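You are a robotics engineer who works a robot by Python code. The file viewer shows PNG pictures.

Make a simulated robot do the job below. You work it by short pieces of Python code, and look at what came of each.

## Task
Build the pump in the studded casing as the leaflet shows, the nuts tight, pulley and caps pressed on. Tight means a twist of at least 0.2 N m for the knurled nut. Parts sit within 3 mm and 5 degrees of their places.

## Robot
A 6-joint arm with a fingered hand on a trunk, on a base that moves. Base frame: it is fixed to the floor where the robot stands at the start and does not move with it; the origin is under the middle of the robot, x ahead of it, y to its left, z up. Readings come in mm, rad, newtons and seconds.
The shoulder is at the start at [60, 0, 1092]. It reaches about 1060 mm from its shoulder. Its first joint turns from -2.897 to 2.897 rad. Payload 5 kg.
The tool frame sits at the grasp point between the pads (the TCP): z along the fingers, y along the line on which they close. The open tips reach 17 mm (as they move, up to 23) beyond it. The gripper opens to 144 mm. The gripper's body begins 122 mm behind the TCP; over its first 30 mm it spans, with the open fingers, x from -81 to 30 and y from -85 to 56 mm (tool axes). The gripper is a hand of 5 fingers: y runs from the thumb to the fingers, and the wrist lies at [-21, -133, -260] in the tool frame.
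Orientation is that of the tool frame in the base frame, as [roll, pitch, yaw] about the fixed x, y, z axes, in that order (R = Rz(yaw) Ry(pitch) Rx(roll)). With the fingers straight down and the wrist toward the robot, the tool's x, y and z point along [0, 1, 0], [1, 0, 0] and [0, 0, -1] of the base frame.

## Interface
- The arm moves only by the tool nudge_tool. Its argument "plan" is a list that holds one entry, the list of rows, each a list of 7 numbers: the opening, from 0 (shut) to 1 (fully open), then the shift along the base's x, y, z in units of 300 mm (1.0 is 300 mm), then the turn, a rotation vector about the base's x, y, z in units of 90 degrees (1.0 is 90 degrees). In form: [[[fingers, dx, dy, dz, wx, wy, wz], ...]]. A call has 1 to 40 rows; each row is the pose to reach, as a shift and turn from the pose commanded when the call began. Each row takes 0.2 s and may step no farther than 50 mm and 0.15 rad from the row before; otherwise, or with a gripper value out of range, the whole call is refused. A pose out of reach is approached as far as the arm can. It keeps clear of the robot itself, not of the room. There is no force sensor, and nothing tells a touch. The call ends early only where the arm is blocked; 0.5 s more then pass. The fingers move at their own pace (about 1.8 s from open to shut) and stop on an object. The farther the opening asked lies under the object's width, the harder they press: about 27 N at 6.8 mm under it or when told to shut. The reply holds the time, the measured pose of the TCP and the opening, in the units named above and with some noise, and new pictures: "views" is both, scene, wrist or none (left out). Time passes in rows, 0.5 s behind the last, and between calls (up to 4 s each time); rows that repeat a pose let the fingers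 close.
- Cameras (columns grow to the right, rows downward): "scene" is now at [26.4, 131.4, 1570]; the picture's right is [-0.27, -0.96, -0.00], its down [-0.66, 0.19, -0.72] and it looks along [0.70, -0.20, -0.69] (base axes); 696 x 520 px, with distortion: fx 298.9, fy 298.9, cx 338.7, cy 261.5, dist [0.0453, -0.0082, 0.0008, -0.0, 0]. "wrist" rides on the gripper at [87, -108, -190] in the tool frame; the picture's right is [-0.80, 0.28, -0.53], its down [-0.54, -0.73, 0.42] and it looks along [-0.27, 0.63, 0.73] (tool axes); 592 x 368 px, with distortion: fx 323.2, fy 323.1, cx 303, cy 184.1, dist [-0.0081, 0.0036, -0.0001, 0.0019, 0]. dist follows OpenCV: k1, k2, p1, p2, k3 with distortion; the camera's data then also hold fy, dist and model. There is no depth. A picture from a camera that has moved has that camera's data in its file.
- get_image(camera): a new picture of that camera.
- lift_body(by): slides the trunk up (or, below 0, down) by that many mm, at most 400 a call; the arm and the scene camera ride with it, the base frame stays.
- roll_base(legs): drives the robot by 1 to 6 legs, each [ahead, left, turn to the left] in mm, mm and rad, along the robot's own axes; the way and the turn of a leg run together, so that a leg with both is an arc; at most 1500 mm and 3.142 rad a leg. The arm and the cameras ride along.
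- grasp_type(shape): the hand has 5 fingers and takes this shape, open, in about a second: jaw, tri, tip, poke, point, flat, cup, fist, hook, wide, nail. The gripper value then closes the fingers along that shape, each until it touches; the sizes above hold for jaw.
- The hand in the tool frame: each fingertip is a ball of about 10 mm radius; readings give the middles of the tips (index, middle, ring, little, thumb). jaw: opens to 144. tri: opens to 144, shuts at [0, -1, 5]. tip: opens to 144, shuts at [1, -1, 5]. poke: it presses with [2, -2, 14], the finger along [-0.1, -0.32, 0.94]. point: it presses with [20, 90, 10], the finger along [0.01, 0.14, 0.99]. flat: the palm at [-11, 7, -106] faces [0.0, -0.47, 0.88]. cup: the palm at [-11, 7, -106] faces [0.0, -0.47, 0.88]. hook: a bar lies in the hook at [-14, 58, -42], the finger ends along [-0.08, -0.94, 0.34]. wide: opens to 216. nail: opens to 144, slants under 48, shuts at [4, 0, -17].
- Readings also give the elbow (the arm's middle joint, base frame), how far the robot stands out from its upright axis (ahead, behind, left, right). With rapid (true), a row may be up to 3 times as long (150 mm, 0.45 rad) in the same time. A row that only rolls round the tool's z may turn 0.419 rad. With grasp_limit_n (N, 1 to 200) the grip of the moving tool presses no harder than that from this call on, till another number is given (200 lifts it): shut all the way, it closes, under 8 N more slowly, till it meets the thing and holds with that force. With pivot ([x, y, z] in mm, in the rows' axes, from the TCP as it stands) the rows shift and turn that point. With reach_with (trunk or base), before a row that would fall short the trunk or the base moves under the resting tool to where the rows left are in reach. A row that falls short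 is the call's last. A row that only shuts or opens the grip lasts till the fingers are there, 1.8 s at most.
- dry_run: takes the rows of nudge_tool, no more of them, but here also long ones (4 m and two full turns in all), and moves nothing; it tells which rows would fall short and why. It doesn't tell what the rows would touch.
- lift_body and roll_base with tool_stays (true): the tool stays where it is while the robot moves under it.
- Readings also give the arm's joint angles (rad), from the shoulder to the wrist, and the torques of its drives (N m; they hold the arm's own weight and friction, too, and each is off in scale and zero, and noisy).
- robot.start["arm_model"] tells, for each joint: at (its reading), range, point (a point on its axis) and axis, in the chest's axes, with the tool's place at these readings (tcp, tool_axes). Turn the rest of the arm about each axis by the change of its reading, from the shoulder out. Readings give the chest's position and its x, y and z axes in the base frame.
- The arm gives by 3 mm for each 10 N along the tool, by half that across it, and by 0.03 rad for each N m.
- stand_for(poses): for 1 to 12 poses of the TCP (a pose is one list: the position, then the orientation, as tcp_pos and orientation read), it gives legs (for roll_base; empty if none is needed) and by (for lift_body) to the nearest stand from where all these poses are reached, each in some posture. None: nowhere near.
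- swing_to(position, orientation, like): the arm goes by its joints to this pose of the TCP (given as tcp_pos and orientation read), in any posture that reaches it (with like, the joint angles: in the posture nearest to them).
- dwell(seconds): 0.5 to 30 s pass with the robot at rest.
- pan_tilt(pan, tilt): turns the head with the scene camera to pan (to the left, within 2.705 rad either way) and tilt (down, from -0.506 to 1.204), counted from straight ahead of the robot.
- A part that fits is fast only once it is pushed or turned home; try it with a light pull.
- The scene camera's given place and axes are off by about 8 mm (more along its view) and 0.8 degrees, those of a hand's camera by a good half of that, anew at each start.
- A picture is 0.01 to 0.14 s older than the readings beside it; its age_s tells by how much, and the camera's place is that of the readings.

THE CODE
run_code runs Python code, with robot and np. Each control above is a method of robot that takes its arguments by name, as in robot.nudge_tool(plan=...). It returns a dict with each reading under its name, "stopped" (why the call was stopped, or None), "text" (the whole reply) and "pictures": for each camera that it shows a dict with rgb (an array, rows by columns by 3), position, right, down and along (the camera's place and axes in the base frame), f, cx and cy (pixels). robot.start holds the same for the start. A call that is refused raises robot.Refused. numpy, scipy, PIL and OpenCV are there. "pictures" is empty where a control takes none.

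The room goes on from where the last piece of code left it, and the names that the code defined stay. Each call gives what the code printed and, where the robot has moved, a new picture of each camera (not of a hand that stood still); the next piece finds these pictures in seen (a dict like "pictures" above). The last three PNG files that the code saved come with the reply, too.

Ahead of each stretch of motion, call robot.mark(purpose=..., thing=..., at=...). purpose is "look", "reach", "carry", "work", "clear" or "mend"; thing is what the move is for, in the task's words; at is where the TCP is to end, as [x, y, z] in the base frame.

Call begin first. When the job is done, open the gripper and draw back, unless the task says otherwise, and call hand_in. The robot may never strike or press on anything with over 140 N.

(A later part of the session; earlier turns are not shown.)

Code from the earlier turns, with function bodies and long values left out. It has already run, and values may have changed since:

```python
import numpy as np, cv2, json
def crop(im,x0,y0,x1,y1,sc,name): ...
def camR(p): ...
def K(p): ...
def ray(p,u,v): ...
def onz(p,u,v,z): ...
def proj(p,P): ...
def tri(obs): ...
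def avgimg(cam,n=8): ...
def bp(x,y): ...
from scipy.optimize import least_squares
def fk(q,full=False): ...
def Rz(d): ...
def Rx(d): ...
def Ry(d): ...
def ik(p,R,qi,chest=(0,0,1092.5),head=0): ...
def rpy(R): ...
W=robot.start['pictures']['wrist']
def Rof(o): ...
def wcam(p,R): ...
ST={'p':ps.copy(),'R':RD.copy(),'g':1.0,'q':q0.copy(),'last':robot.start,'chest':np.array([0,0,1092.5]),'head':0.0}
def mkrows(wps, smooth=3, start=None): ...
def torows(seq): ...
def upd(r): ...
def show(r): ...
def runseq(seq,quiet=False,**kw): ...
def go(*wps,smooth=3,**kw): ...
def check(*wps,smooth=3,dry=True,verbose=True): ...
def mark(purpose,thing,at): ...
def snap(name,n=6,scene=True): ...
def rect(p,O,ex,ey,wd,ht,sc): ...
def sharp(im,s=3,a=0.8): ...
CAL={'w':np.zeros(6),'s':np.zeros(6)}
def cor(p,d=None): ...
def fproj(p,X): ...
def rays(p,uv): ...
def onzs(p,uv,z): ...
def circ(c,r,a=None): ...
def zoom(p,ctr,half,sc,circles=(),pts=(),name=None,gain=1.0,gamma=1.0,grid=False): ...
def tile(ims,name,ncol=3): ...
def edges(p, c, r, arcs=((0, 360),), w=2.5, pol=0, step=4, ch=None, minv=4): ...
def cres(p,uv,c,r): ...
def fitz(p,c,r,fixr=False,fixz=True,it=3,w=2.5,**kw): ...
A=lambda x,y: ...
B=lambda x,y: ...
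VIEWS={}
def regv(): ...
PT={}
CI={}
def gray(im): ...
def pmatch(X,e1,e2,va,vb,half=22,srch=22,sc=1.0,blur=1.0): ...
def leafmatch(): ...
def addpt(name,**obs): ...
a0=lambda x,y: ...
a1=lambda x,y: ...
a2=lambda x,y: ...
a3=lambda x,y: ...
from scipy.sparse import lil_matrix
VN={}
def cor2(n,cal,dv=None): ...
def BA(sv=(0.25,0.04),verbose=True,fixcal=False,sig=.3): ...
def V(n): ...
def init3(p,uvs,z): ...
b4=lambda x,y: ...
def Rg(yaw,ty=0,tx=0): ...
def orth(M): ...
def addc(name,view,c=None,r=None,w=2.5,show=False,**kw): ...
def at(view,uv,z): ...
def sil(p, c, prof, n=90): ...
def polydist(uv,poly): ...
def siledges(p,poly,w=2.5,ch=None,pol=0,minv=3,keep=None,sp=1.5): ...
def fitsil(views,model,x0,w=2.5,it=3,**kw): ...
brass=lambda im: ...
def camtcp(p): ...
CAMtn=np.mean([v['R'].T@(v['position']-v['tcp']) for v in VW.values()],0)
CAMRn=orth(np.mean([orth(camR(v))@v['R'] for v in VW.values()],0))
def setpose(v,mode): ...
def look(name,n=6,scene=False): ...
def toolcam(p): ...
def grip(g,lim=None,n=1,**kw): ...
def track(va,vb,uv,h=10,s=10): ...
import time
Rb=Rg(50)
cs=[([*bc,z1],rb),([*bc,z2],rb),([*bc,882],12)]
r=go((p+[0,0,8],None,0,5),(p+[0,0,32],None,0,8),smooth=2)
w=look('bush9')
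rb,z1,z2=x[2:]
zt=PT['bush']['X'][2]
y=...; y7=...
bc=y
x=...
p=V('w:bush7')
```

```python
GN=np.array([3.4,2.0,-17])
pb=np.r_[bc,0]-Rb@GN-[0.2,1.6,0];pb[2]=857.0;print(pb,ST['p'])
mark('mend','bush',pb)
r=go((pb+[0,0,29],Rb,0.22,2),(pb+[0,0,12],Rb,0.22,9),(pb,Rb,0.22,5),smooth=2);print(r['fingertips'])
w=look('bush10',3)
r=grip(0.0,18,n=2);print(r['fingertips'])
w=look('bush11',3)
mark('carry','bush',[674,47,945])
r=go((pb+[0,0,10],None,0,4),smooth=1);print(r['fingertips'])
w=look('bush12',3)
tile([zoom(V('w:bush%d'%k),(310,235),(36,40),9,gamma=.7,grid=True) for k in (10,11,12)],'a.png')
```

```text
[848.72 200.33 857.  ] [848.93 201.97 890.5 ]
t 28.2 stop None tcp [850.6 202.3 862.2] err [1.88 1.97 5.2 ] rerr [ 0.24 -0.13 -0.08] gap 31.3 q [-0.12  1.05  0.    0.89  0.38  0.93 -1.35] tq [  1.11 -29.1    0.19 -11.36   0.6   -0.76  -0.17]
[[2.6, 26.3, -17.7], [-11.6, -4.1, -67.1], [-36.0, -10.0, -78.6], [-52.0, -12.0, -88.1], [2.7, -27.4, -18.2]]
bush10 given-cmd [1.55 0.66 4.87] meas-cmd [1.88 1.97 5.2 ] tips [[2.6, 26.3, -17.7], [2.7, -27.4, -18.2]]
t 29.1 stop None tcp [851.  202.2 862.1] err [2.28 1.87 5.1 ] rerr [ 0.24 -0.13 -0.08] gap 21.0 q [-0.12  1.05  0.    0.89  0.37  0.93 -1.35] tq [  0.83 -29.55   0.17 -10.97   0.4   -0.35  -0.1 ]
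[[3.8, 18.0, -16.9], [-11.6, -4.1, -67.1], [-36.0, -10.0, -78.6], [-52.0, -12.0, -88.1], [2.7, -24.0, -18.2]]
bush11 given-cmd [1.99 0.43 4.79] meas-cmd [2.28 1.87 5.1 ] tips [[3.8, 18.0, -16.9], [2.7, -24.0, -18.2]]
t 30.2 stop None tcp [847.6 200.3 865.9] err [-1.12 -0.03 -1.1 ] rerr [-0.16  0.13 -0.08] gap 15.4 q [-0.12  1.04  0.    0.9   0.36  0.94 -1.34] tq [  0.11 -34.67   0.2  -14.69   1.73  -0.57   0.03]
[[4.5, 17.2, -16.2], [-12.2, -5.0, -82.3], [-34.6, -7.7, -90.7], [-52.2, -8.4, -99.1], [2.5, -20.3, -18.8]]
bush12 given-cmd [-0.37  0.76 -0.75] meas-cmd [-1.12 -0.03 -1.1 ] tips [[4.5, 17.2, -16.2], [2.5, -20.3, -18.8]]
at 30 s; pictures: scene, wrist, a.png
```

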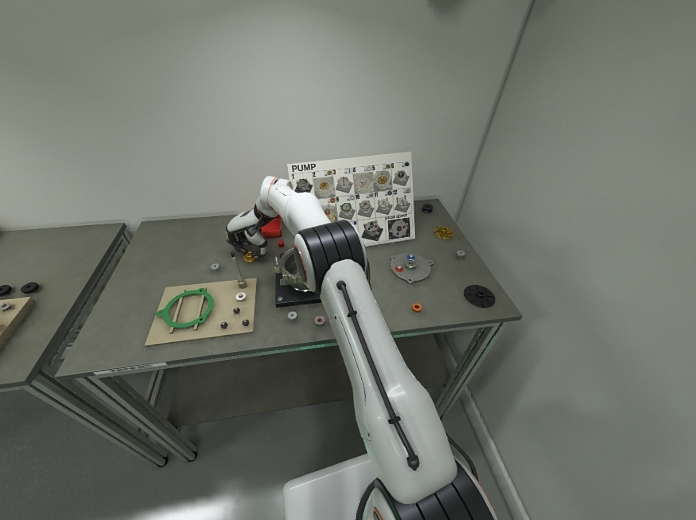

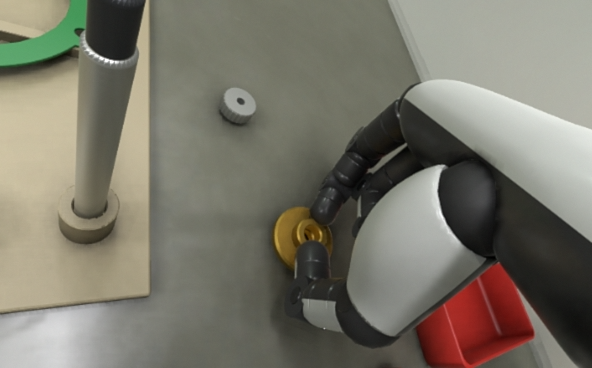

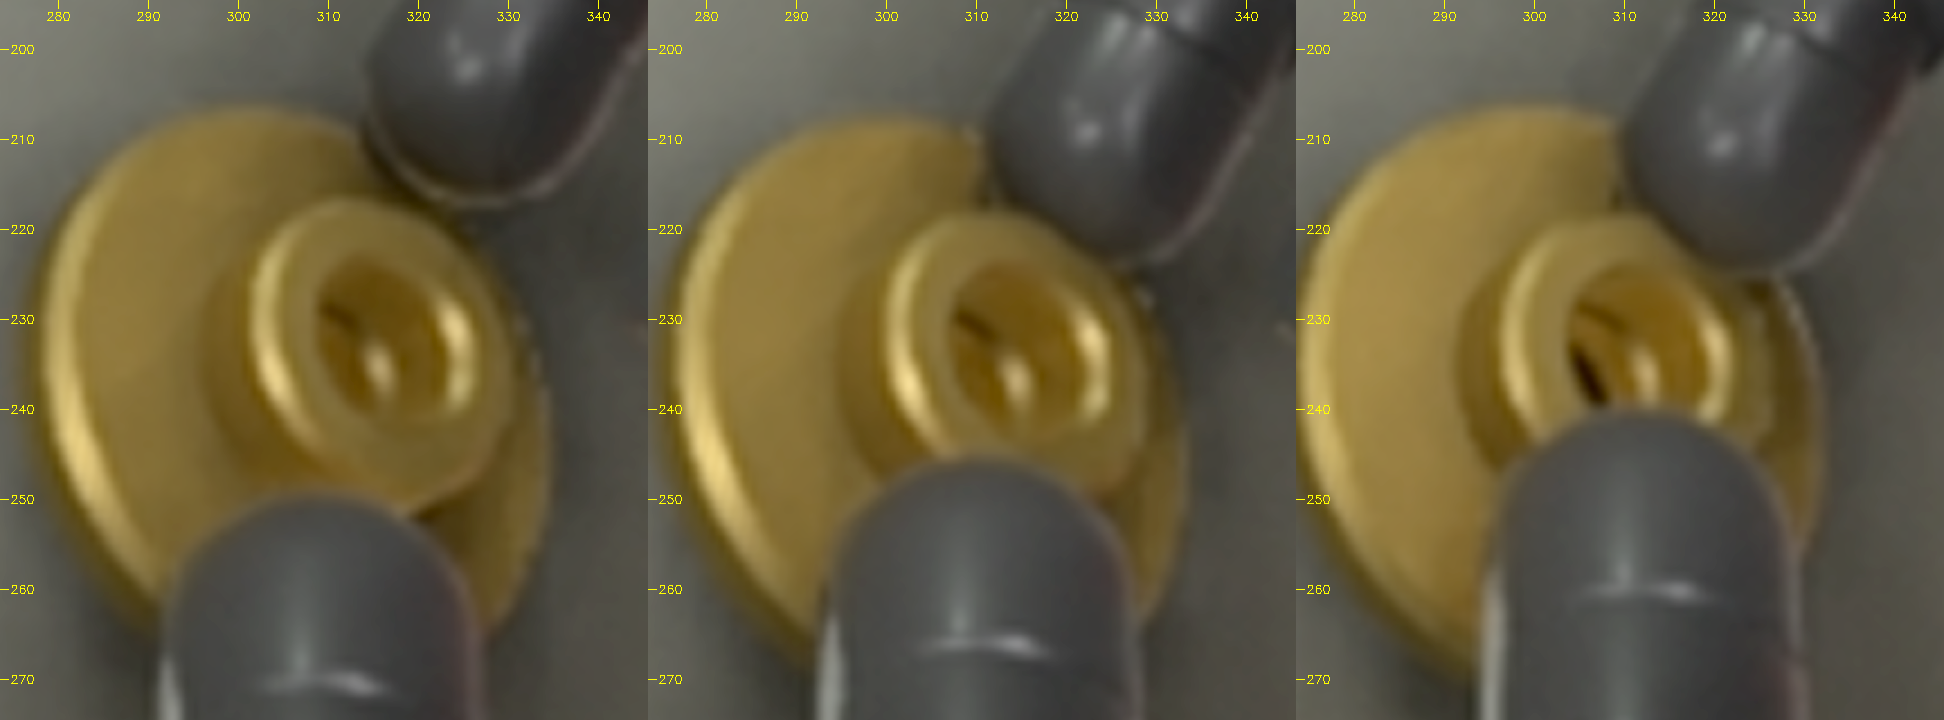

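```python
w=look('bush13',6)
def circ3(c,n,r,k=90):
    n=np.array(n,float)/np.linalg.norm(n);a=np.cross(n,[1,0,0.]);a/=np.linalg.norm(a);b=np.cross(n,a);t=np.linspace(0,2*np.pi,k,endpoint=False)
    return np.array(c)+r*(np.outer(np.cos(t),a)+np.outer(np.sin(t),b))
def sil3(p,c,n,prof):
    n=np.array(n,float)/np.linalg.norm(n)
    uv=np.concatenate([fproj(p,circ3(np.array(c)+h*n,n,r)) for r,h in prof]);return uv[cv2.convexHull(uv.astype(np.float32),returnPoints=False)[:,0]]
def fitpose(p,prof,x0,free=(0,1,2,3,4),w=3,it=3,prior=None,**kw):
    x=np.array(x0,float);free=list(free)
    def m(y):
        z=x.copy();z[free]=y;return z
    S=lambda z:sil3(p,z[:3],[np.tan(np.radians(z[3])),np.tan(np.radians(z[4])),1],prof)
    for i in range(it):
        E=siledges(p,S(x),w=w if i==0 else 1.5,**kw)
        s=least_squares(lambda y:np.r_[polydist(E,S(m(y))),prior(m(y)) if prior else []],x[free],loss='cauchy',f_scale=.3,jac=lambda y:approx_fprime(y,lambda y:np.r_[polydist(E,S(m(y))),prior(m(y)) if prior else []],1e-3));x=m(s.x)
    print('pose',x,'n',len(E),'med',round(np.median(np.abs(s.fun)),2));return x,E
from scipy.optimize import approx_fprime
for k in (10,11,12,13):
    p=V('w:bush%d'%k);x,E=fitpose(p,[(rb,0),(rb,z2-z1)],[*bc,z1,0,0],ch=[1,0,-1],pol=-1,w=4,keep=lambda E:(E[:,0]<308)&(E[:,1]<215)|(E[:,0]<292)|(E[:,0]>330))
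    print(k,p['tR'].T@(x[:3]-p['tp']))
tile([zoom(V('w:bush%d'%k),(310,235),(40,42),11,gamma=.7,grid=True) for k in (12,13)],'a.png')
```

```text
bush13 given-cmd [-0.37  0.76 -0.75] meas-cmd [-1.12 -0.03 -1.1 ] tips [[4.5, 17.2, -16.2], [2.5, -20.3, -18.8]]
pose [847.23 205.37 869.7    1.56   1.15] n 76 med 0.13
10 [ 4.7   1.24 -8.85]
pose [845.87 204.57 869.72   1.68   1.18] n 77 med 0.13
11 [ 5.53 -0.37 -8.95]
pose [843.04 204.91 874.06  -2.85  -1.12] n 72 med 0.13
12 [ 6.69  0.07 -7.79]
pose [843.28 205.04 873.71  -2.95  -0.93] n 72 med 0.13
13 [ 6.58  0.32 -7.43]
at 30 s; pictures: a.png
```

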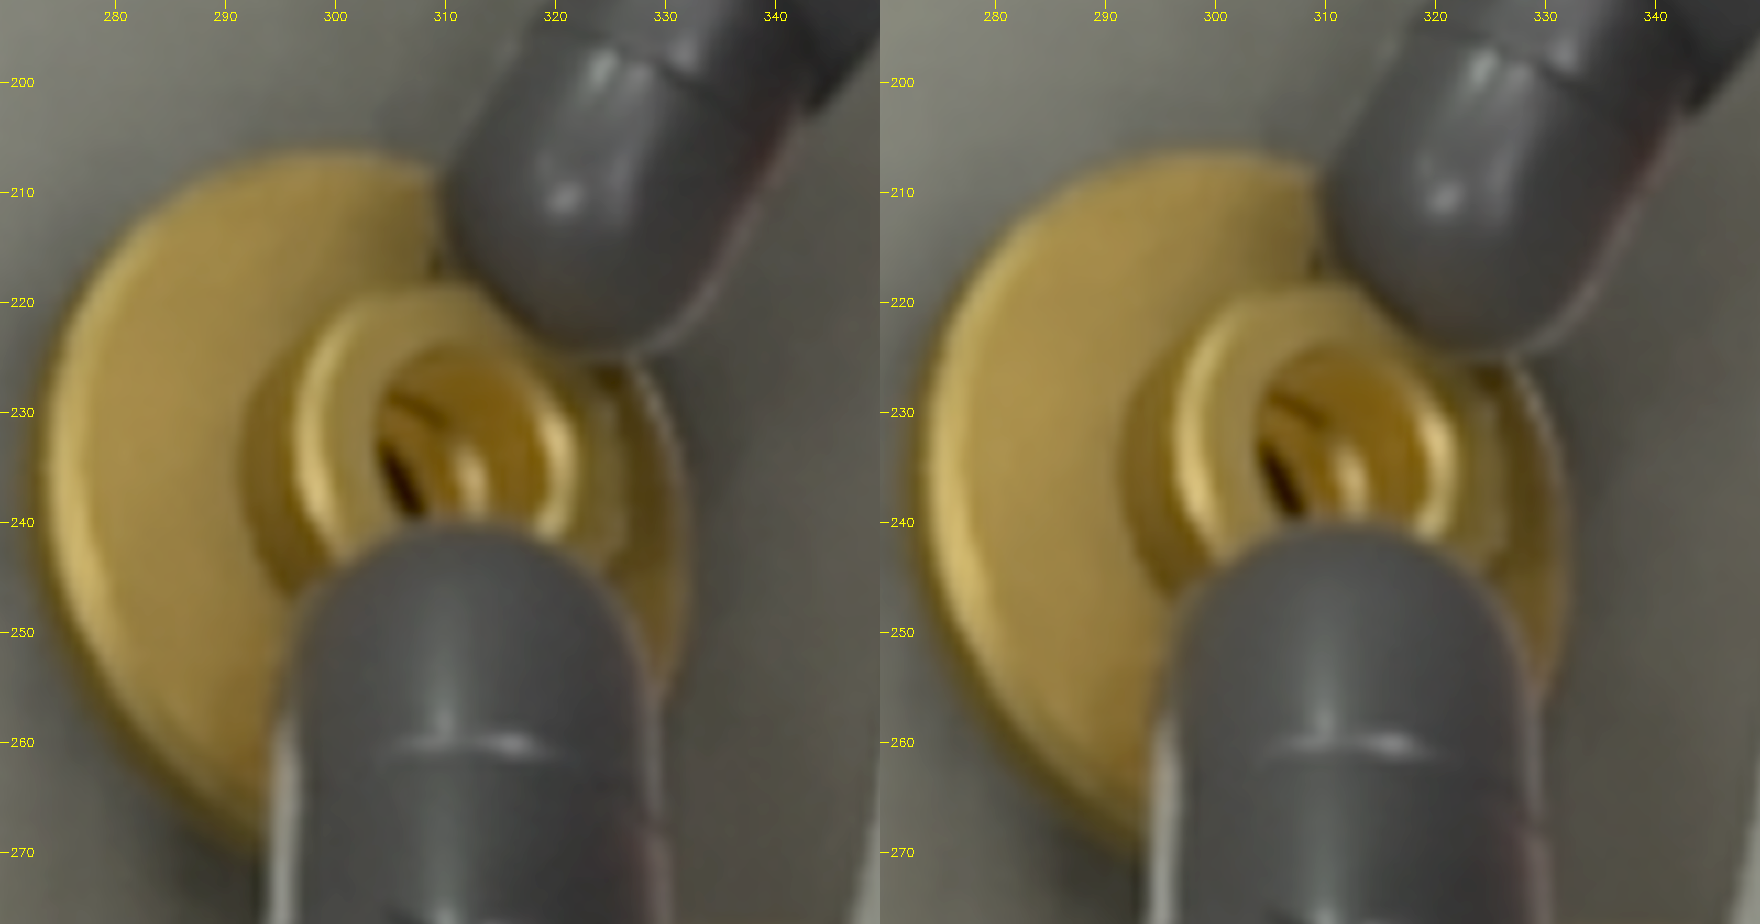

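```python
r=go((ST['p']+[0,0,16],None,0,5),smooth=2);print(r['fingertips'])
w=look('bush14',4)
kb=lambda E:(E[:,0]<308)&(E[:,1]<215)|(E[:,0]<292)|(E[:,0]>330)
x,E=fitpose(w,[(rb,0),(rb,z2-z1)],[843,205,890,-3,-1],ch=[1,0,-1],pol=-1,w=4,keep=kb);print(w['tR'].T@(x[:3]-w['tp']))
tile([zoom(V('w:bush%d'%k),(310,235),(40,42),11,gamma=.7,grid=True) for k in (13,14)],'a.png')
```

```text
t 31.7 stop None tcp [848.  201.7 882.8] err [-0.72  1.37 -0.2 ] rerr [-0.14 -0.03 -0.08] gap 15.4 q [-0.12  1.02  0.    0.89  0.34  0.96 -1.33] tq [  0.15 -35.53   0.53 -14.62   1.72  -0.57   0.05]
[[4.5, 17.2, -16.2], [-12.1, -3.4, -83.0], [-36.0, -6.4, -92.3], [-51.9, -8.5, -99.8], [2.5, -20.3, -18.8]]
bush14 given-cmd [-0.09  0.52  0.11] meas-cmd [-0.72  1.37 -0.2 ] tips [[4.5, 17.2, -16.2], [2.5, -20.3, -18.8]]
pose [842.88 205.22 890.    -8.69  -5.97] n 80 med 0.21
[ 6.84 -0.4  -7.06]
at 32 s; pictures: scene, wrist, a.png
```

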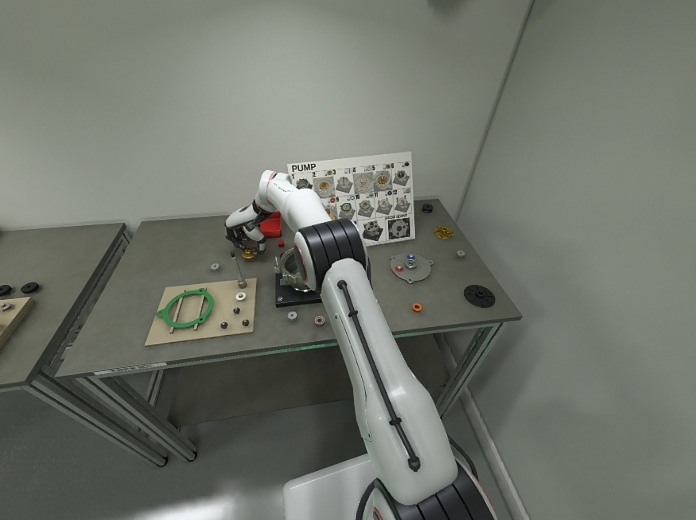

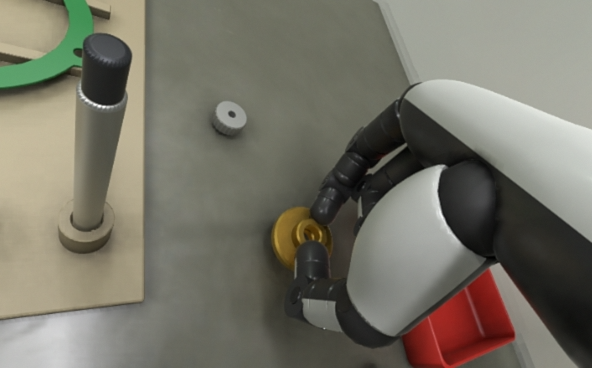

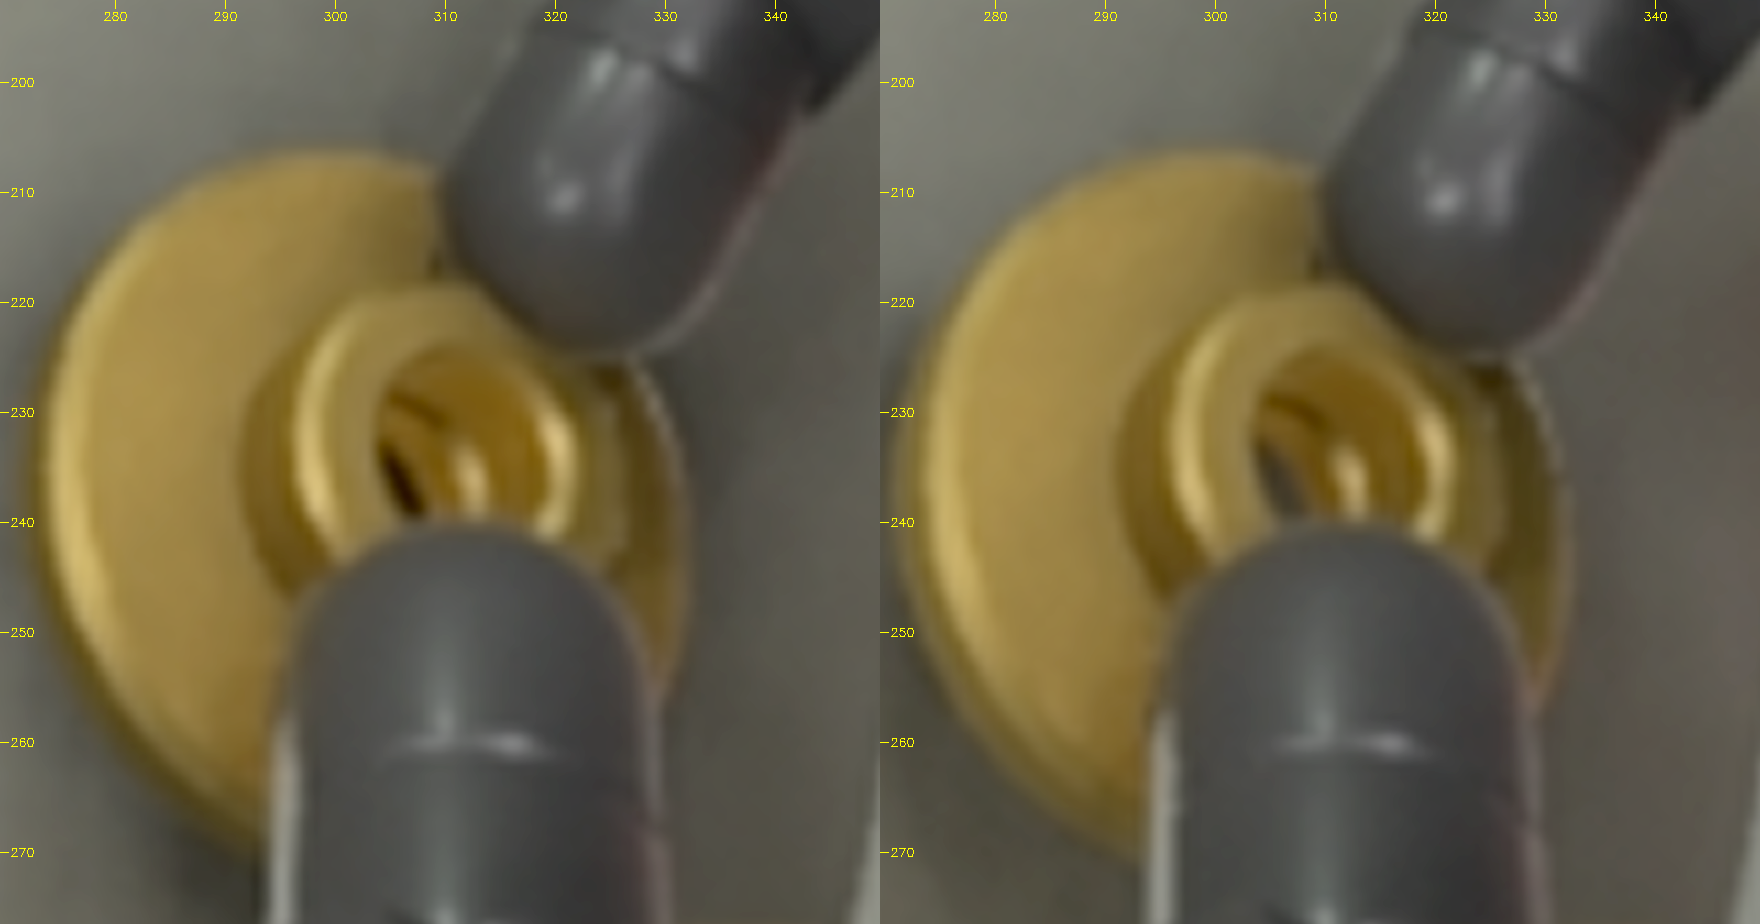

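```python
p=ST['p'].copy();pd=np.r_[p[:2],860.0]
mark('mend','bush',pd)
r=go((pd+[0,0,6],None,0,8),(pd,None,0,3),smooth=2)
r=grip(0.24)
r=go((pd+[0,0,38],None,0.3,14),smooth=2)
r=robot.grasp_type(shape='tip');upd(r);ST['g']=1.0
w=look('bush15',6)
addc('nutLh','w:bush15',pol=1,step=10,w=4);addpt('boardc',w_bush15=tuple(track('w:bush9','w:bush15',tuple(PT['boardc']['obs']['w:bush9']))))
BA(sv=(.5,.07),verbose=False);w=V('w:bush15')
x,E=fitsil(['w:bush1','w:cas1'],lambda x:(x[:2],[(x[2],x[3]),(x[2],x[4])]),[*PT['bush']['X'][:2],24,868,870],ch=[1,0,-1],pol=-1);rb,z1,z2=x[2:];zt=PT['bush']['X'][2]
y,E=fitsil(['w:bush15'],lambda y:(y[:2],[(rb,z1),(rb,z2)]),[844,205],w=5,ch=[1,0,-1],pol=-1);bc=y
zoom(w,[*bc,875],40,10,circles=[([*bc,z1],rb),([*bc,zt],12)],pts=E,name='a.png');
for k in ['cas1','bush1','bush2','bush3','bush4','bush7','bush9']:
    t=toolcam(V('w:'+k));print(k,t['position'],fproj(t,t['tips'][[0,4]]).ravel())
```

```text
t 33.0 stop None tcp [848.7 200.7 863.7] err [-0.02  0.37  3.7 ] rerr [-0.14 -0.03 -0.08] gap 16.3 q [-0.12  1.04  0.    0.89  0.36  0.94 -1.34] tq [  0.   -31.01   0.35 -12.62   1.07  -0.97  -0.03]
t 34.5 stop None tcp [849.  201.  861.8] err [0.28 0.67 1.8 ] rerr [-0.23  0.04 -0.08] gap 37.1 q [-0.12  1.05  0.    0.89  0.36  0.93 -1.34] tq [  0.05 -32.94   0.39 -13.39   1.35  -0.43   0.03]
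t 35.7 stop None tcp [847.8 200.5 897.8] err [-0.92  0.17 -0.2 ] rerr [-0.14 -0.03 -0.08] gap 39.5 q [-0.12  1.    0.    0.88  0.32  0.99 -1.32] tq [ -0.05 -33.82   0.21 -14.18   1.64  -0.65   0.06]
bush15 given-cmd [-0.06  1.55 -0.86] meas-cmd [-0.82  0.37 -0.6 ] tips [[1.1, 74.8, 6.3], [-0.3, -81.0, 2.8]]
nutLh w:bush15 [819.43 317.36 879.19] 3.17 36 0.0
cost 195.1 2127 w [-1.71  2.11 -9.03  0.28 -0.03 -0.09] [1.16 1.13 1.17 0.09 0.09 0.08] 
s [ 4.27 -7.86 13.79  0.13 -0.41 -0.23] [2.78 3.24 1.87 0.19 0.17 0.12]
fit [850.56 201.48  23.71 869.42 871.08] n [109, 75] med 0.12
fit [845.48 205.78] n [118] med 0.13
Traceback (most recent call last):
  File "code37", line 13, in <module>
    zoom(w,[*bc,875],40,10,circles=[([*bc,z1],rb),([*bc,zt],12)],pts=E,name='a.png');
    ~~~~^^^^^^^^^^^^^^^^^^^^^^^^^^^^^^^^^^^^^^^^^^^^^^^^^^^^^^^^^^^^^^^^^^^^^^^^^^^^
  File "code9", line 37, in zoom
    a=(np.array(X,float) if len(X)==2 else fproj(p,X))*sc+M[:,2]
                                           ~~~~~^^^^^
  File "code9", line 13, in fproj
    c=(np.asarray(X,float)-p['position'])@camR(p).T
       ~~~~~~~~~~~~~~~~~~~^~~~~~~~~~~~~~
ValueError: operands could not be broadcast together with shapes (118,2) (3,)
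at 37 s; pictures: scene, wrist
```

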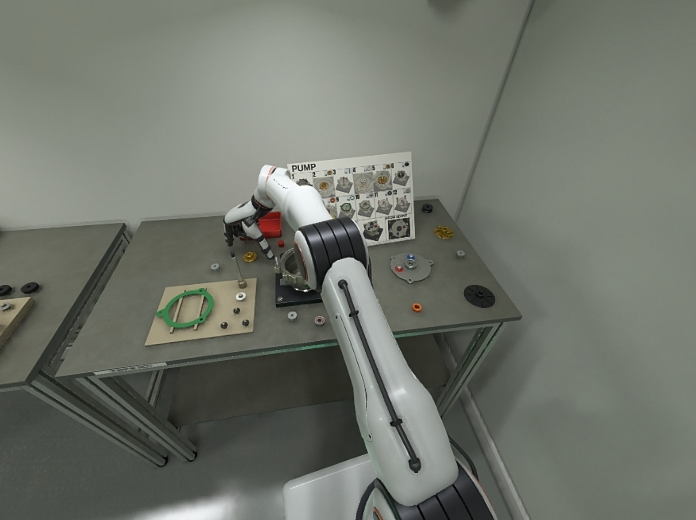

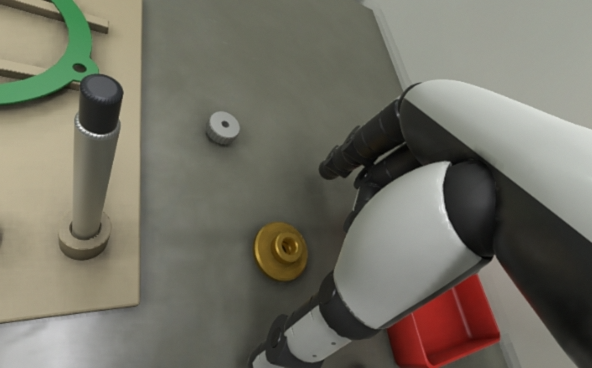

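```python
ims=[]
for k,ctr in [('cas1',(325,197)),('bush1',(325,205)),('bush4',(315,222)),('bush15',(345,165)),('bush6',(330,198)),('bush6',(308,270)),('bush9',(322,215)),('bush9',(314,252))]:
    t=toolcam(V('w:'+k));ims.append(zoom(t,ctr,24,10,gamma=.6,grid=True,pts=list(t['tips'][[0,4]])+list(t['tips'][[0,4]]+[0,1.7,-3])))
    print(k,t['position'],t['tips'][[0,4]].ravel())
tile(ims,'a.png',4)
```

```text
cas1 [  90.89 -115.39 -194.5 ] [  0.9  35.6   6.   -0.2 -35.7   4.2]
bush1 [  90.09 -115.98 -193.7 ] [  0.8  27.9   6.3  -0.1 -30.4   3.6]
bush4 [  89.9  -115.69 -193.98] [  1.6  10.4   5.5   0.2 -11.2   3.5]
bush15 [  90.16 -115.8  -193.78] [  1.1  74.8   6.3  -0.3 -81.    2.8]
bush6 [  91.02 -116.16 -193.45] [  2.9  27.2 -15.8   4.  -28.3 -18.1]
bush6 [  91.02 -116.16 -193.45] [  2.9  27.2 -15.8   4.  -28.3 -18.1]
bush9 [  90.56 -117.19 -193.74] [  5.1  10.9 -16.2   2.8 -12.7 -18.1]
bush9 [  90.56 -117.19 -193.74] [  5.1  10.9 -16.2   2.8 -12.7 -18.1]
at 37 s; pictures: a.png
```

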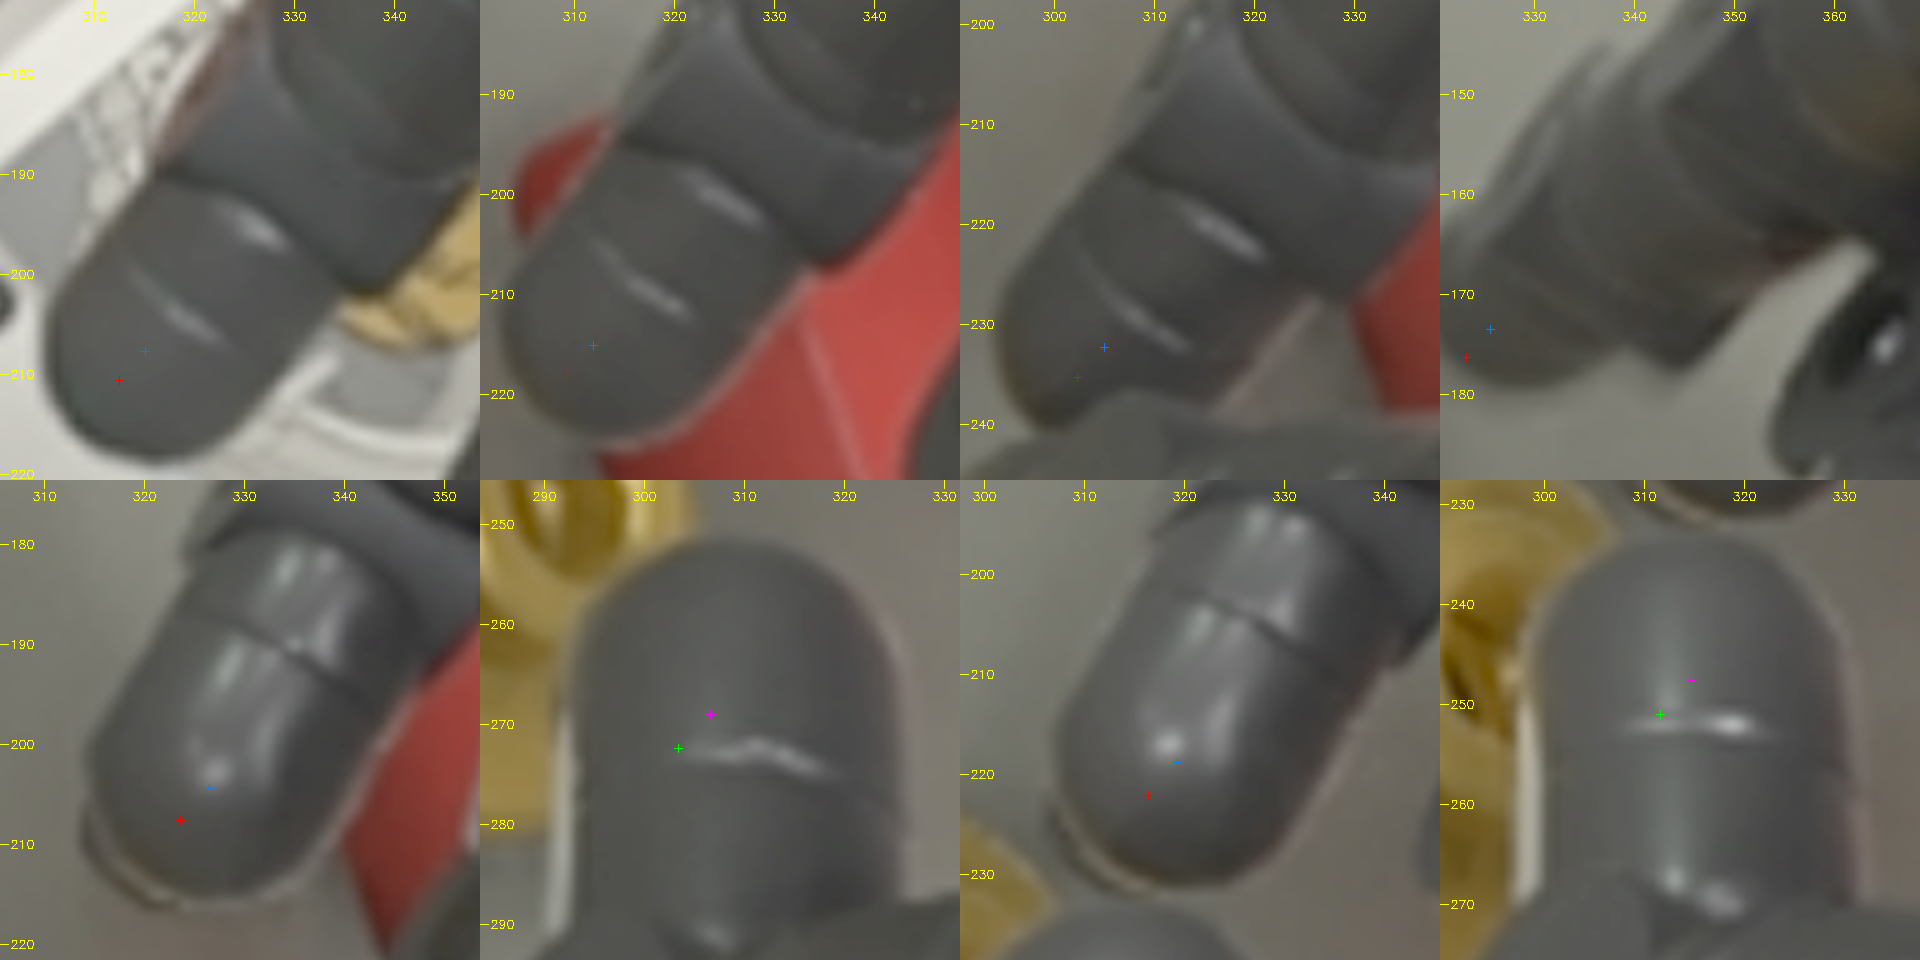

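```python
TIPOBS=[([0.9,35.6,6.0],(316.3,207.3)),([0.8,27.9,6.3],(313.5,214.3)),([1.2,10.4,5.5],(305.5,231)),([3.5,27.2,-16],(326.3,204)),([3.3,-28.3,-18.1],(308.3,268)),([4.5,10.9,-16.2],(319.3,219)),([3.2,-12.7,-18.1],(314.5,249.5))]
NOM=dict(W);NOM.pop('rgb');NOM['position']=CAMtn;NOM['right'],NOM['down'],NOM['along']=CAMRn
ZPRI=[-190.8,1.0]
def extra(x):
    t=cor(NOM,x[:6])
    return np.r_[(fproj(t,[a for a,b in TIPOBS])-np.array([b for a,b in TIPOBS])).ravel()/1.6,(t['position'][2]-ZPRI[0])/ZPRI[1]]
def BA(sv=(0.5,0.07),verbose=False,sig=.3,nfev=15):
    pn=[k for k,v in PT.items() if len(v['obs'])>1 and v.get('use',True)];cn=[k for k,v in CI.items() if len(v['obs'])>1 and v.get('use',True)]
    vn=sorted({k for n in pn for k in PT[n]['obs']}|{k for n in cn for k in CI[n]['obs']})
    x0=np.r_[CAL['w'],CAL['s'],np.ravel([VN.get(v,np.zeros(6)) for v in vn]),np.ravel([PT[n]['X'] for n in pn]),np.ravel([np.r_[CI[n]['c'],CI[n]['r']] for n in cn])]
    ov=12;op=ov+6*len(vn);oc=op+3*len(pn)
    byv={v:([i for i,n in enumerate(pn) if v in PT[n]['obs']],[i for i,n in enumerate(cn) if v in CI[n]['obs']]) for v in vn}
    rob=lambda e:np.sign(e)*np.sqrt(2*(np.sqrt(1+e*e)-1)+1e-18)
    def f(x,sp=False):
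        cal={'w':x[:6],'s':x[6:12]};ex_=extra(x);out=[x[:6]/np.r_[4,4,6,.4,.4,.4],x[6:12]/np.r_[6,6,12,.7,.7,.7],ex_];dep=[list(range(6))]*6+[list(range(6,12))]*6+[list(range(6))]*len(ex_)
        Xs=x[op:oc].reshape(-1,3);Cs=x[oc:].reshape(-1,4)
        for j,v in enumerate(vn):
            dv=x[ov+6*j:ov+6*j+6];p=cor2(v,cal,dv);k=VIEWS[v].get('loose',1);out.append(dv/np.r_[[sv[0]]*3,[sv[1]]*3]/k)
            dd=list(range(0,6) if v[0]=='w' else range(6,12))+list(range(ov+6*j,ov+6*j+6))
            if sp: dep+=[dd]*6
            I,Jc=byv[v]
            if I:
                out.append(rob((fproj(p,Xs[I])-np.array([PT[pn[i]]['obs'][v] for i in I])).ravel()/sig))
                if sp:
                    for i in I: dep+=[dd+list(range(op+3*i,op+3*i+3))]*2
            for i in Jc:
                uv=CI[cn[i]]['obs'][v][::2];out.append(rob(cres(p,uv,Cs[i,:3],Cs[i,3])/.25)*min(1,np.sqrt(10/len(uv))))
                if sp: dep+=[dd+list(range(oc+4*i,oc+4*i+4))]*len(uv)
        return dep if sp else np.concatenate(out)
    dep=f(x0,True);S=lil_matrix((len(dep),len(x0)),dtype=int)
    for i,d in enumerate(dep): S[i,d]=1
    from scipy.optimize._numdiff import approx_derivative,group_columns
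    S=S.tocsr();gr=group_columns(S)
    jac=lambda x:approx_derivative(f,x,method='2-point',abs_step=1e-3,sparsity=(S,gr)).toarray()
    s=least_squares(f,x0,jac=jac,x_scale='jac',max_nfev=nfev,ftol=1e-4);x=s.x
    C=np.linalg.inv(s.jac.T@s.jac+1e-9*np.eye(len(x)));sd=np.sqrt(np.diag(C))
    CAL['w']=x[:6];CAL['s']=x[6:12]
    for j,v in enumerate(vn): VN[v]=x[ov+6*j:ov+6*j+6]
    for i,n in enumerate(pn): PT[n]['X']=x[op+3*i:op+3*i+3];PT[n]['sd']=sd[op+3*i:op+3*i+3]
    for i,n in enumerate(cn): CI[n]['c']=x[oc+4*i:oc+4*i+3];CI[n]['r']=x[oc+4*i+3];CI[n]['sd']=sd[oc+4*i:oc+4*i+4]
    print('cost',round(s.cost,1),len(s.fun),'w',CAL['w'],sd[:6],'cam in tool',cor(NOM)['position'],'\ns',CAL['s'])
    if verbose:
        for n in cn:
            if verbose is True or n in verbose: print(n,CI[n]['c'],round(CI[n]['r'],2),CI[n]['sd'],[round(float(np.median(np.abs(cres(cor2(v,CAL,VN[v]),u,CI[n]['c'],CI[n]['r'])))),2) for v,u in CI[n]['obs'].items()])
t0=time.time();BA(verbose=True);print(time.time()-t0,extra(CAL['w'])*1.6)
x,E=fitsil(['w:bush1','w:cas1'],lambda x:(x[:2],[(x[2],x[3]),(x[2],x[4])]),[*PT['bush']['X'][:2],24,867,869],ch=[1,0,-1],pol=-1);rb,z1,z2=x[2:];zt=PT['bush']['X'][2]
y,E=fitsil(['w:bush15'],lambda y:(y[:2],[(rb,z1),(rb,z2)]),bc,w=5,ch=[1,0,-1],pol=-1);bc=y;print(zt,VN['w:bush15'])
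for vw,keep in [('w:bush3',lambda E:(E[:,1]<255)&~((E[:,0]>299)&(E[:,1]<234))),('w:bush8',kb),('w:bush11',kb)]:
    y,E=fitsil([vw],lambda y:(y[:2],[(rb,z1),(rb,z2)]),x[:2]+[2,1] if vw=='w:bush3' else bc+[1.5,0],w=4,ch=[1,0,-1],pol=-1,keep=keep)
    p=V(vw);print(vw,'hub top in tool',p['tR'].T@(np.r_[y,zt]-p['tp']),p['tips'][[0,4]].mean(0))
```

```text
cost 162.3 1328 w [-4.54  4.41 -7.88  0.38 -0.09 -0.1 ] [0.51 0.5  0.8  0.08 0.09 0.08] cam in tool [  91.11 -117.75 -190.72] 
s [ 4.   -3.77 16.26  0.08 -0.48 -0.26]
nutL [817.98 315.23 876.4 ] 12.67 [0.85 0.6  0.98 0.06] [0.09, 0.07, 0.03, 0.06, 0.08, 0.02, 0.07]
nutLh [818.12 315.29 876.33] 3.21 [0.78 0.57 0.89 0.02] [0.03, 0.2, 0.07, 0.07, 0.07, 0.04, 0.06, 0.02, 0.1, 0.04, 0.06]
shtop [ 714.44  234.41 1007.32] 3.57 [0.66 0.44 0.69 0.02] [0.12, 0.33, 0.38, 0.13, 0.24, 0.51]
red [876.67  93.24 879.04] 10.69 [0.9  0.53 0.85 0.07] [0.22, 0.27, 0.23, 0.24, 0.26, 0.31]
3.24722957611084 [-1.19 -0.02 -0.99  0.6   1.14  1.23 -0.3  -0.55 -0.9   1.03  0.34  1.05 -0.58 -1.22  0.13]
fit [848.69 200.2   23.66 866.61 868.25] n [109, 75] med 0.12
fit [843.67 204.47] n [118] med 0.13
880.2800098397709 [ 0.07  0.02  0.47 -0.   -0.    0.03]
fit [851.41 201.47] n [56] med 0.28
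w:bush3 hub top in tool [1.51 0.33 2.26] [-0.45  0.05  5.7 ]
fit [845.62 206.28] n [76] med 0.25
w:bush8 hub top in tool [  4.63  -0.33 -19.37] [  3.2   -0.75 -17.6 ]
fit [844.73 203.1 ] n [77] med 0.25
w:bush11 hub top in tool [  5.47  -2.19 -19.51] [  3.25  -3.   -17.55]
at 37 s; pictures: none, as the robot has not moved
```

```python
GP=np.array([0.3,0.3,5.5])
pb=np.r_[bc,0]-Rb@GP-[-0.3,0.9,0];pb[2]=888.0;print(pb,ST['p'])
mark('mend','bush',pb-[0,0,8])
r=grip(0.22)
r=go((pb,Rb,0.22,5),smooth=2)
w=look('bush16',4)
addc('nutLh','w:bush16',pol=1,step=10,w=4);addpt('boardc',w_bush16=tuple(track('w:bush15','w:bush16',tuple(PT['boardc']['obs']['w:bush15']))));BA();w=V('w:bush16')
y,E=fitsil(['w:bush16'],lambda y:(y[:2],[(rb,z1),(rb,z2)]),bc,w=4,ch=[1,0,-1],pol=-1,keep=lambda E:(E[:,1]<258)&~((E[:,0]>300)&(E[:,1]<232)))
print('hub top in tool',w['tR'].T@(np.r_[y,zt]-w['tp']),w['tips'][[0,4]].mean(0),VN['w:bush16'])
zoom(w,(298,245),40,10,circles=[([*y,z1],rb),([*y,zt],12)],pts=w['tp']+w['tips']@w['tR'].T,gamma=.7,name='a.png');
```

```text
[844.01 203.14 888.  ] [848.72 200.33 898.  ]
t 39.3 stop None tcp [847.9 200.7 897.4] err [-0.82  0.37 -0.6 ] rerr [-0.16  0.13 -0.08] gap 26.6 q [-0.12  1.    0.    0.88  0.32  0.99 -1.32] tq [  0.24 -34.61   0.2  -14.42   1.68  -0.71   0.02]
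t 40.6 stop None tcp [843.8 204.2 887. ] err [-0.21  1.06 -1.  ] rerr [-0.19  0.09 -0.08] gap 28.6 q [-0.12  1.    0.    0.92  0.34  0.95 -1.33] tq [  0.3  -33.98   0.12 -14.19   1.73  -0.68  -0.01]
bush16 given-cmd [0.29 1.66 1.16] meas-cmd [-0.21  1.06 -1.  ] tips [[0.2, 24.9, 6.3], [-0.3, -26.8, 5.0]]
nutLh w:bush16 [818.03 315.71 876.33] 3.2 36 0.01
cost 163.2 1354 w [-4.49  4.42 -7.92  0.38 -0.09 -0.1 ] [0.51 0.5  0.79 0.08 0.08 0.08] cam in tool [  91.08 -117.77 -190.77] 
s [ 4.   -3.85 16.23  0.08 -0.48 -0.26]
fit [843.69 204.79] n [62] med 0.12
hub top in tool [0.67 0.32 7.62] [-0.05 -0.95  5.65] [ 0.11  0.18  0.33  0.01 -0.    0.02]
at 41 s; pictures: scene, wrist, a.png
```

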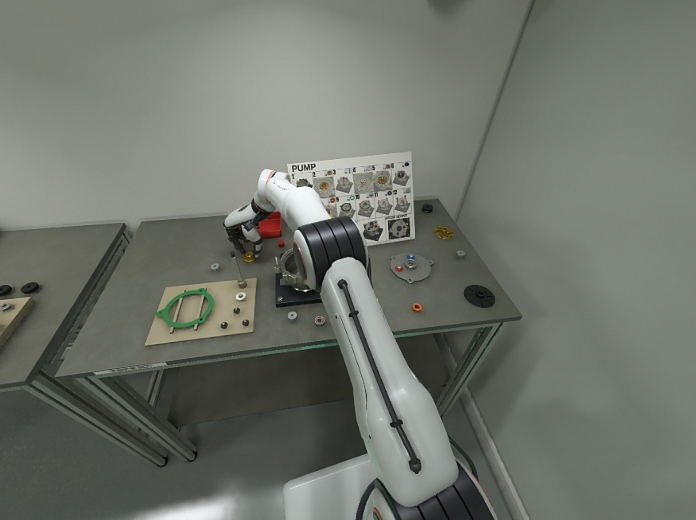

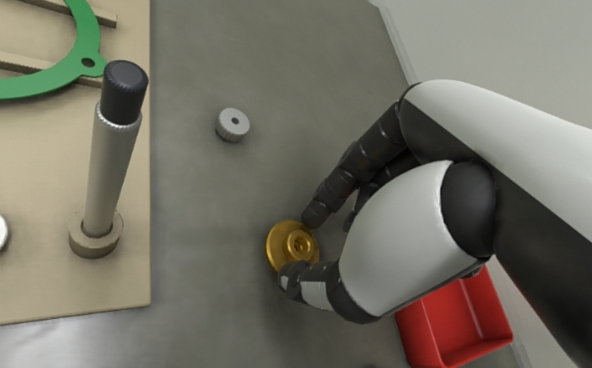

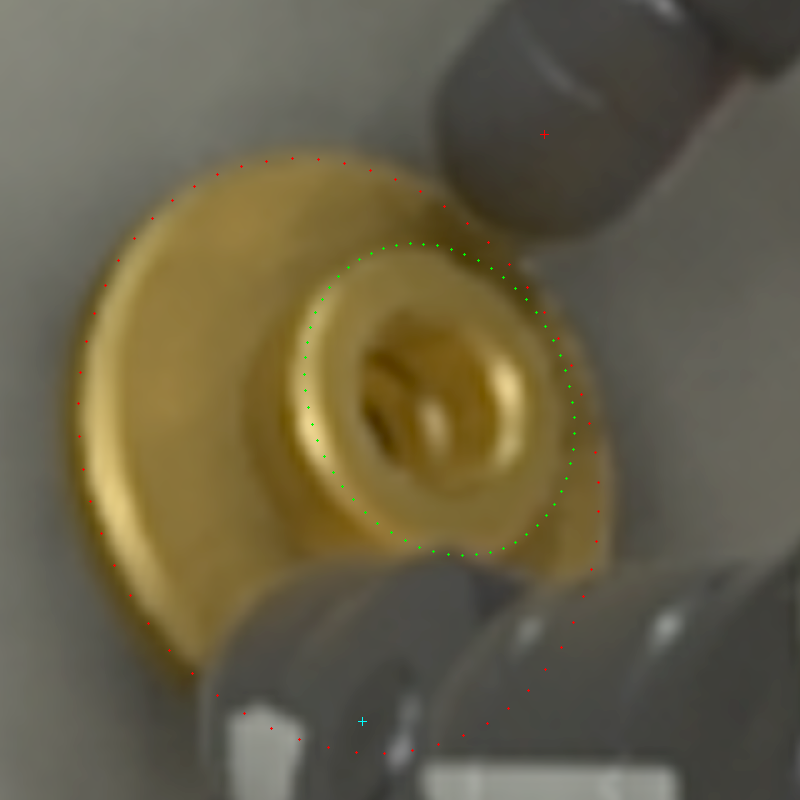

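```python
pb=ST['p']+Rb@np.array([0.7,0.2,0]);pb[2]=880.0
r=go((pb,Rb,0.22,4),smooth=1);print(r['fingertips'])
r=grip(0.0,18,n=5);print(r['fingertips'])
w=look('bush17',3)
mark('carry','bush',[674,47,930])
r=go((pb+[0,0,8],None,0,3),(pb+[0,0,22],None,0,5),smooth=2);print(r['fingertips'])
w=look('bush18',4)
tile([zoom(V('w:bush%d'%k),(298,245),(40,42),11,gamma=.7,grid=True) for k in (17,18)],'a.png')
```

```text
t 41.7 stop None tcp [843.7 204.9 882. ] err [0.1  1.15 2.  ] rerr [-0.02 -0.06 -0.03] gap 29.9 q [-0.12  1.    0.    0.92  0.36  0.94 -1.33] tq [  0.5  -31.73   0.22 -12.63   1.26  -0.91  -0.06]
[[0.2, 24.9, 6.3], [-11.7, -5.0, -66.5], [-35.2, -10.3, -78.4], [-51.9, -11.3, -88.1], [-0.6, -27.1, 4.5]]
t 43.2 stop None tcp [843.8 203.3 883. ] err [ 0.2  -0.45  3.  ] rerr [-0.18 -0.07 -0.03] gap 18.9 q [-0.12  1.    0.    0.92  0.35  0.94 -1.33] tq [ -0.51 -30.65   0.17 -11.52   1.18  -0.29   0.04]
[[-0.1, 22.1, 6.3], [-11.9, -5.2, -76.2], [-34.5, -9.8, -88.8], [-50.8, -10.4, -96.1], [-0.2, -19.8, 4.1]]
bush17 given-cmd [0.3  0.37 3.39] meas-cmd [ 0.2  -0.45  3.  ] tips [[-0.1, 22.1, 6.3], [-0.2, -19.8, 4.1]]
t 45.1 stop None tcp [843.4 203.7 901.7] err [-0.2  -0.05 -0.3 ] rerr [-0.12  0.18 -0.14] gap 12.8 q [-0.12  0.98  0.    0.91  0.32  0.98 -1.31] tq [  0.13 -34.46   0.23 -13.8    1.76  -0.91   0.02]
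[[2.4, 8.3, 3.1], [-12.5, -1.9, -82.6], [-35.1, -6.7, -91.9], [-52.2, -7.6, -99.0], [-0.5, -9.0, 1.5]]
bush18 given-cmd [-0.28  0.73  0.05] meas-cmd [-0.2  -0.05 -0.3 ] tips [[2.4, 8.3, 3.1], [-0.5, -9.0, 1.5]]
at 45 s; pictures: scene, wrist, a.png
```

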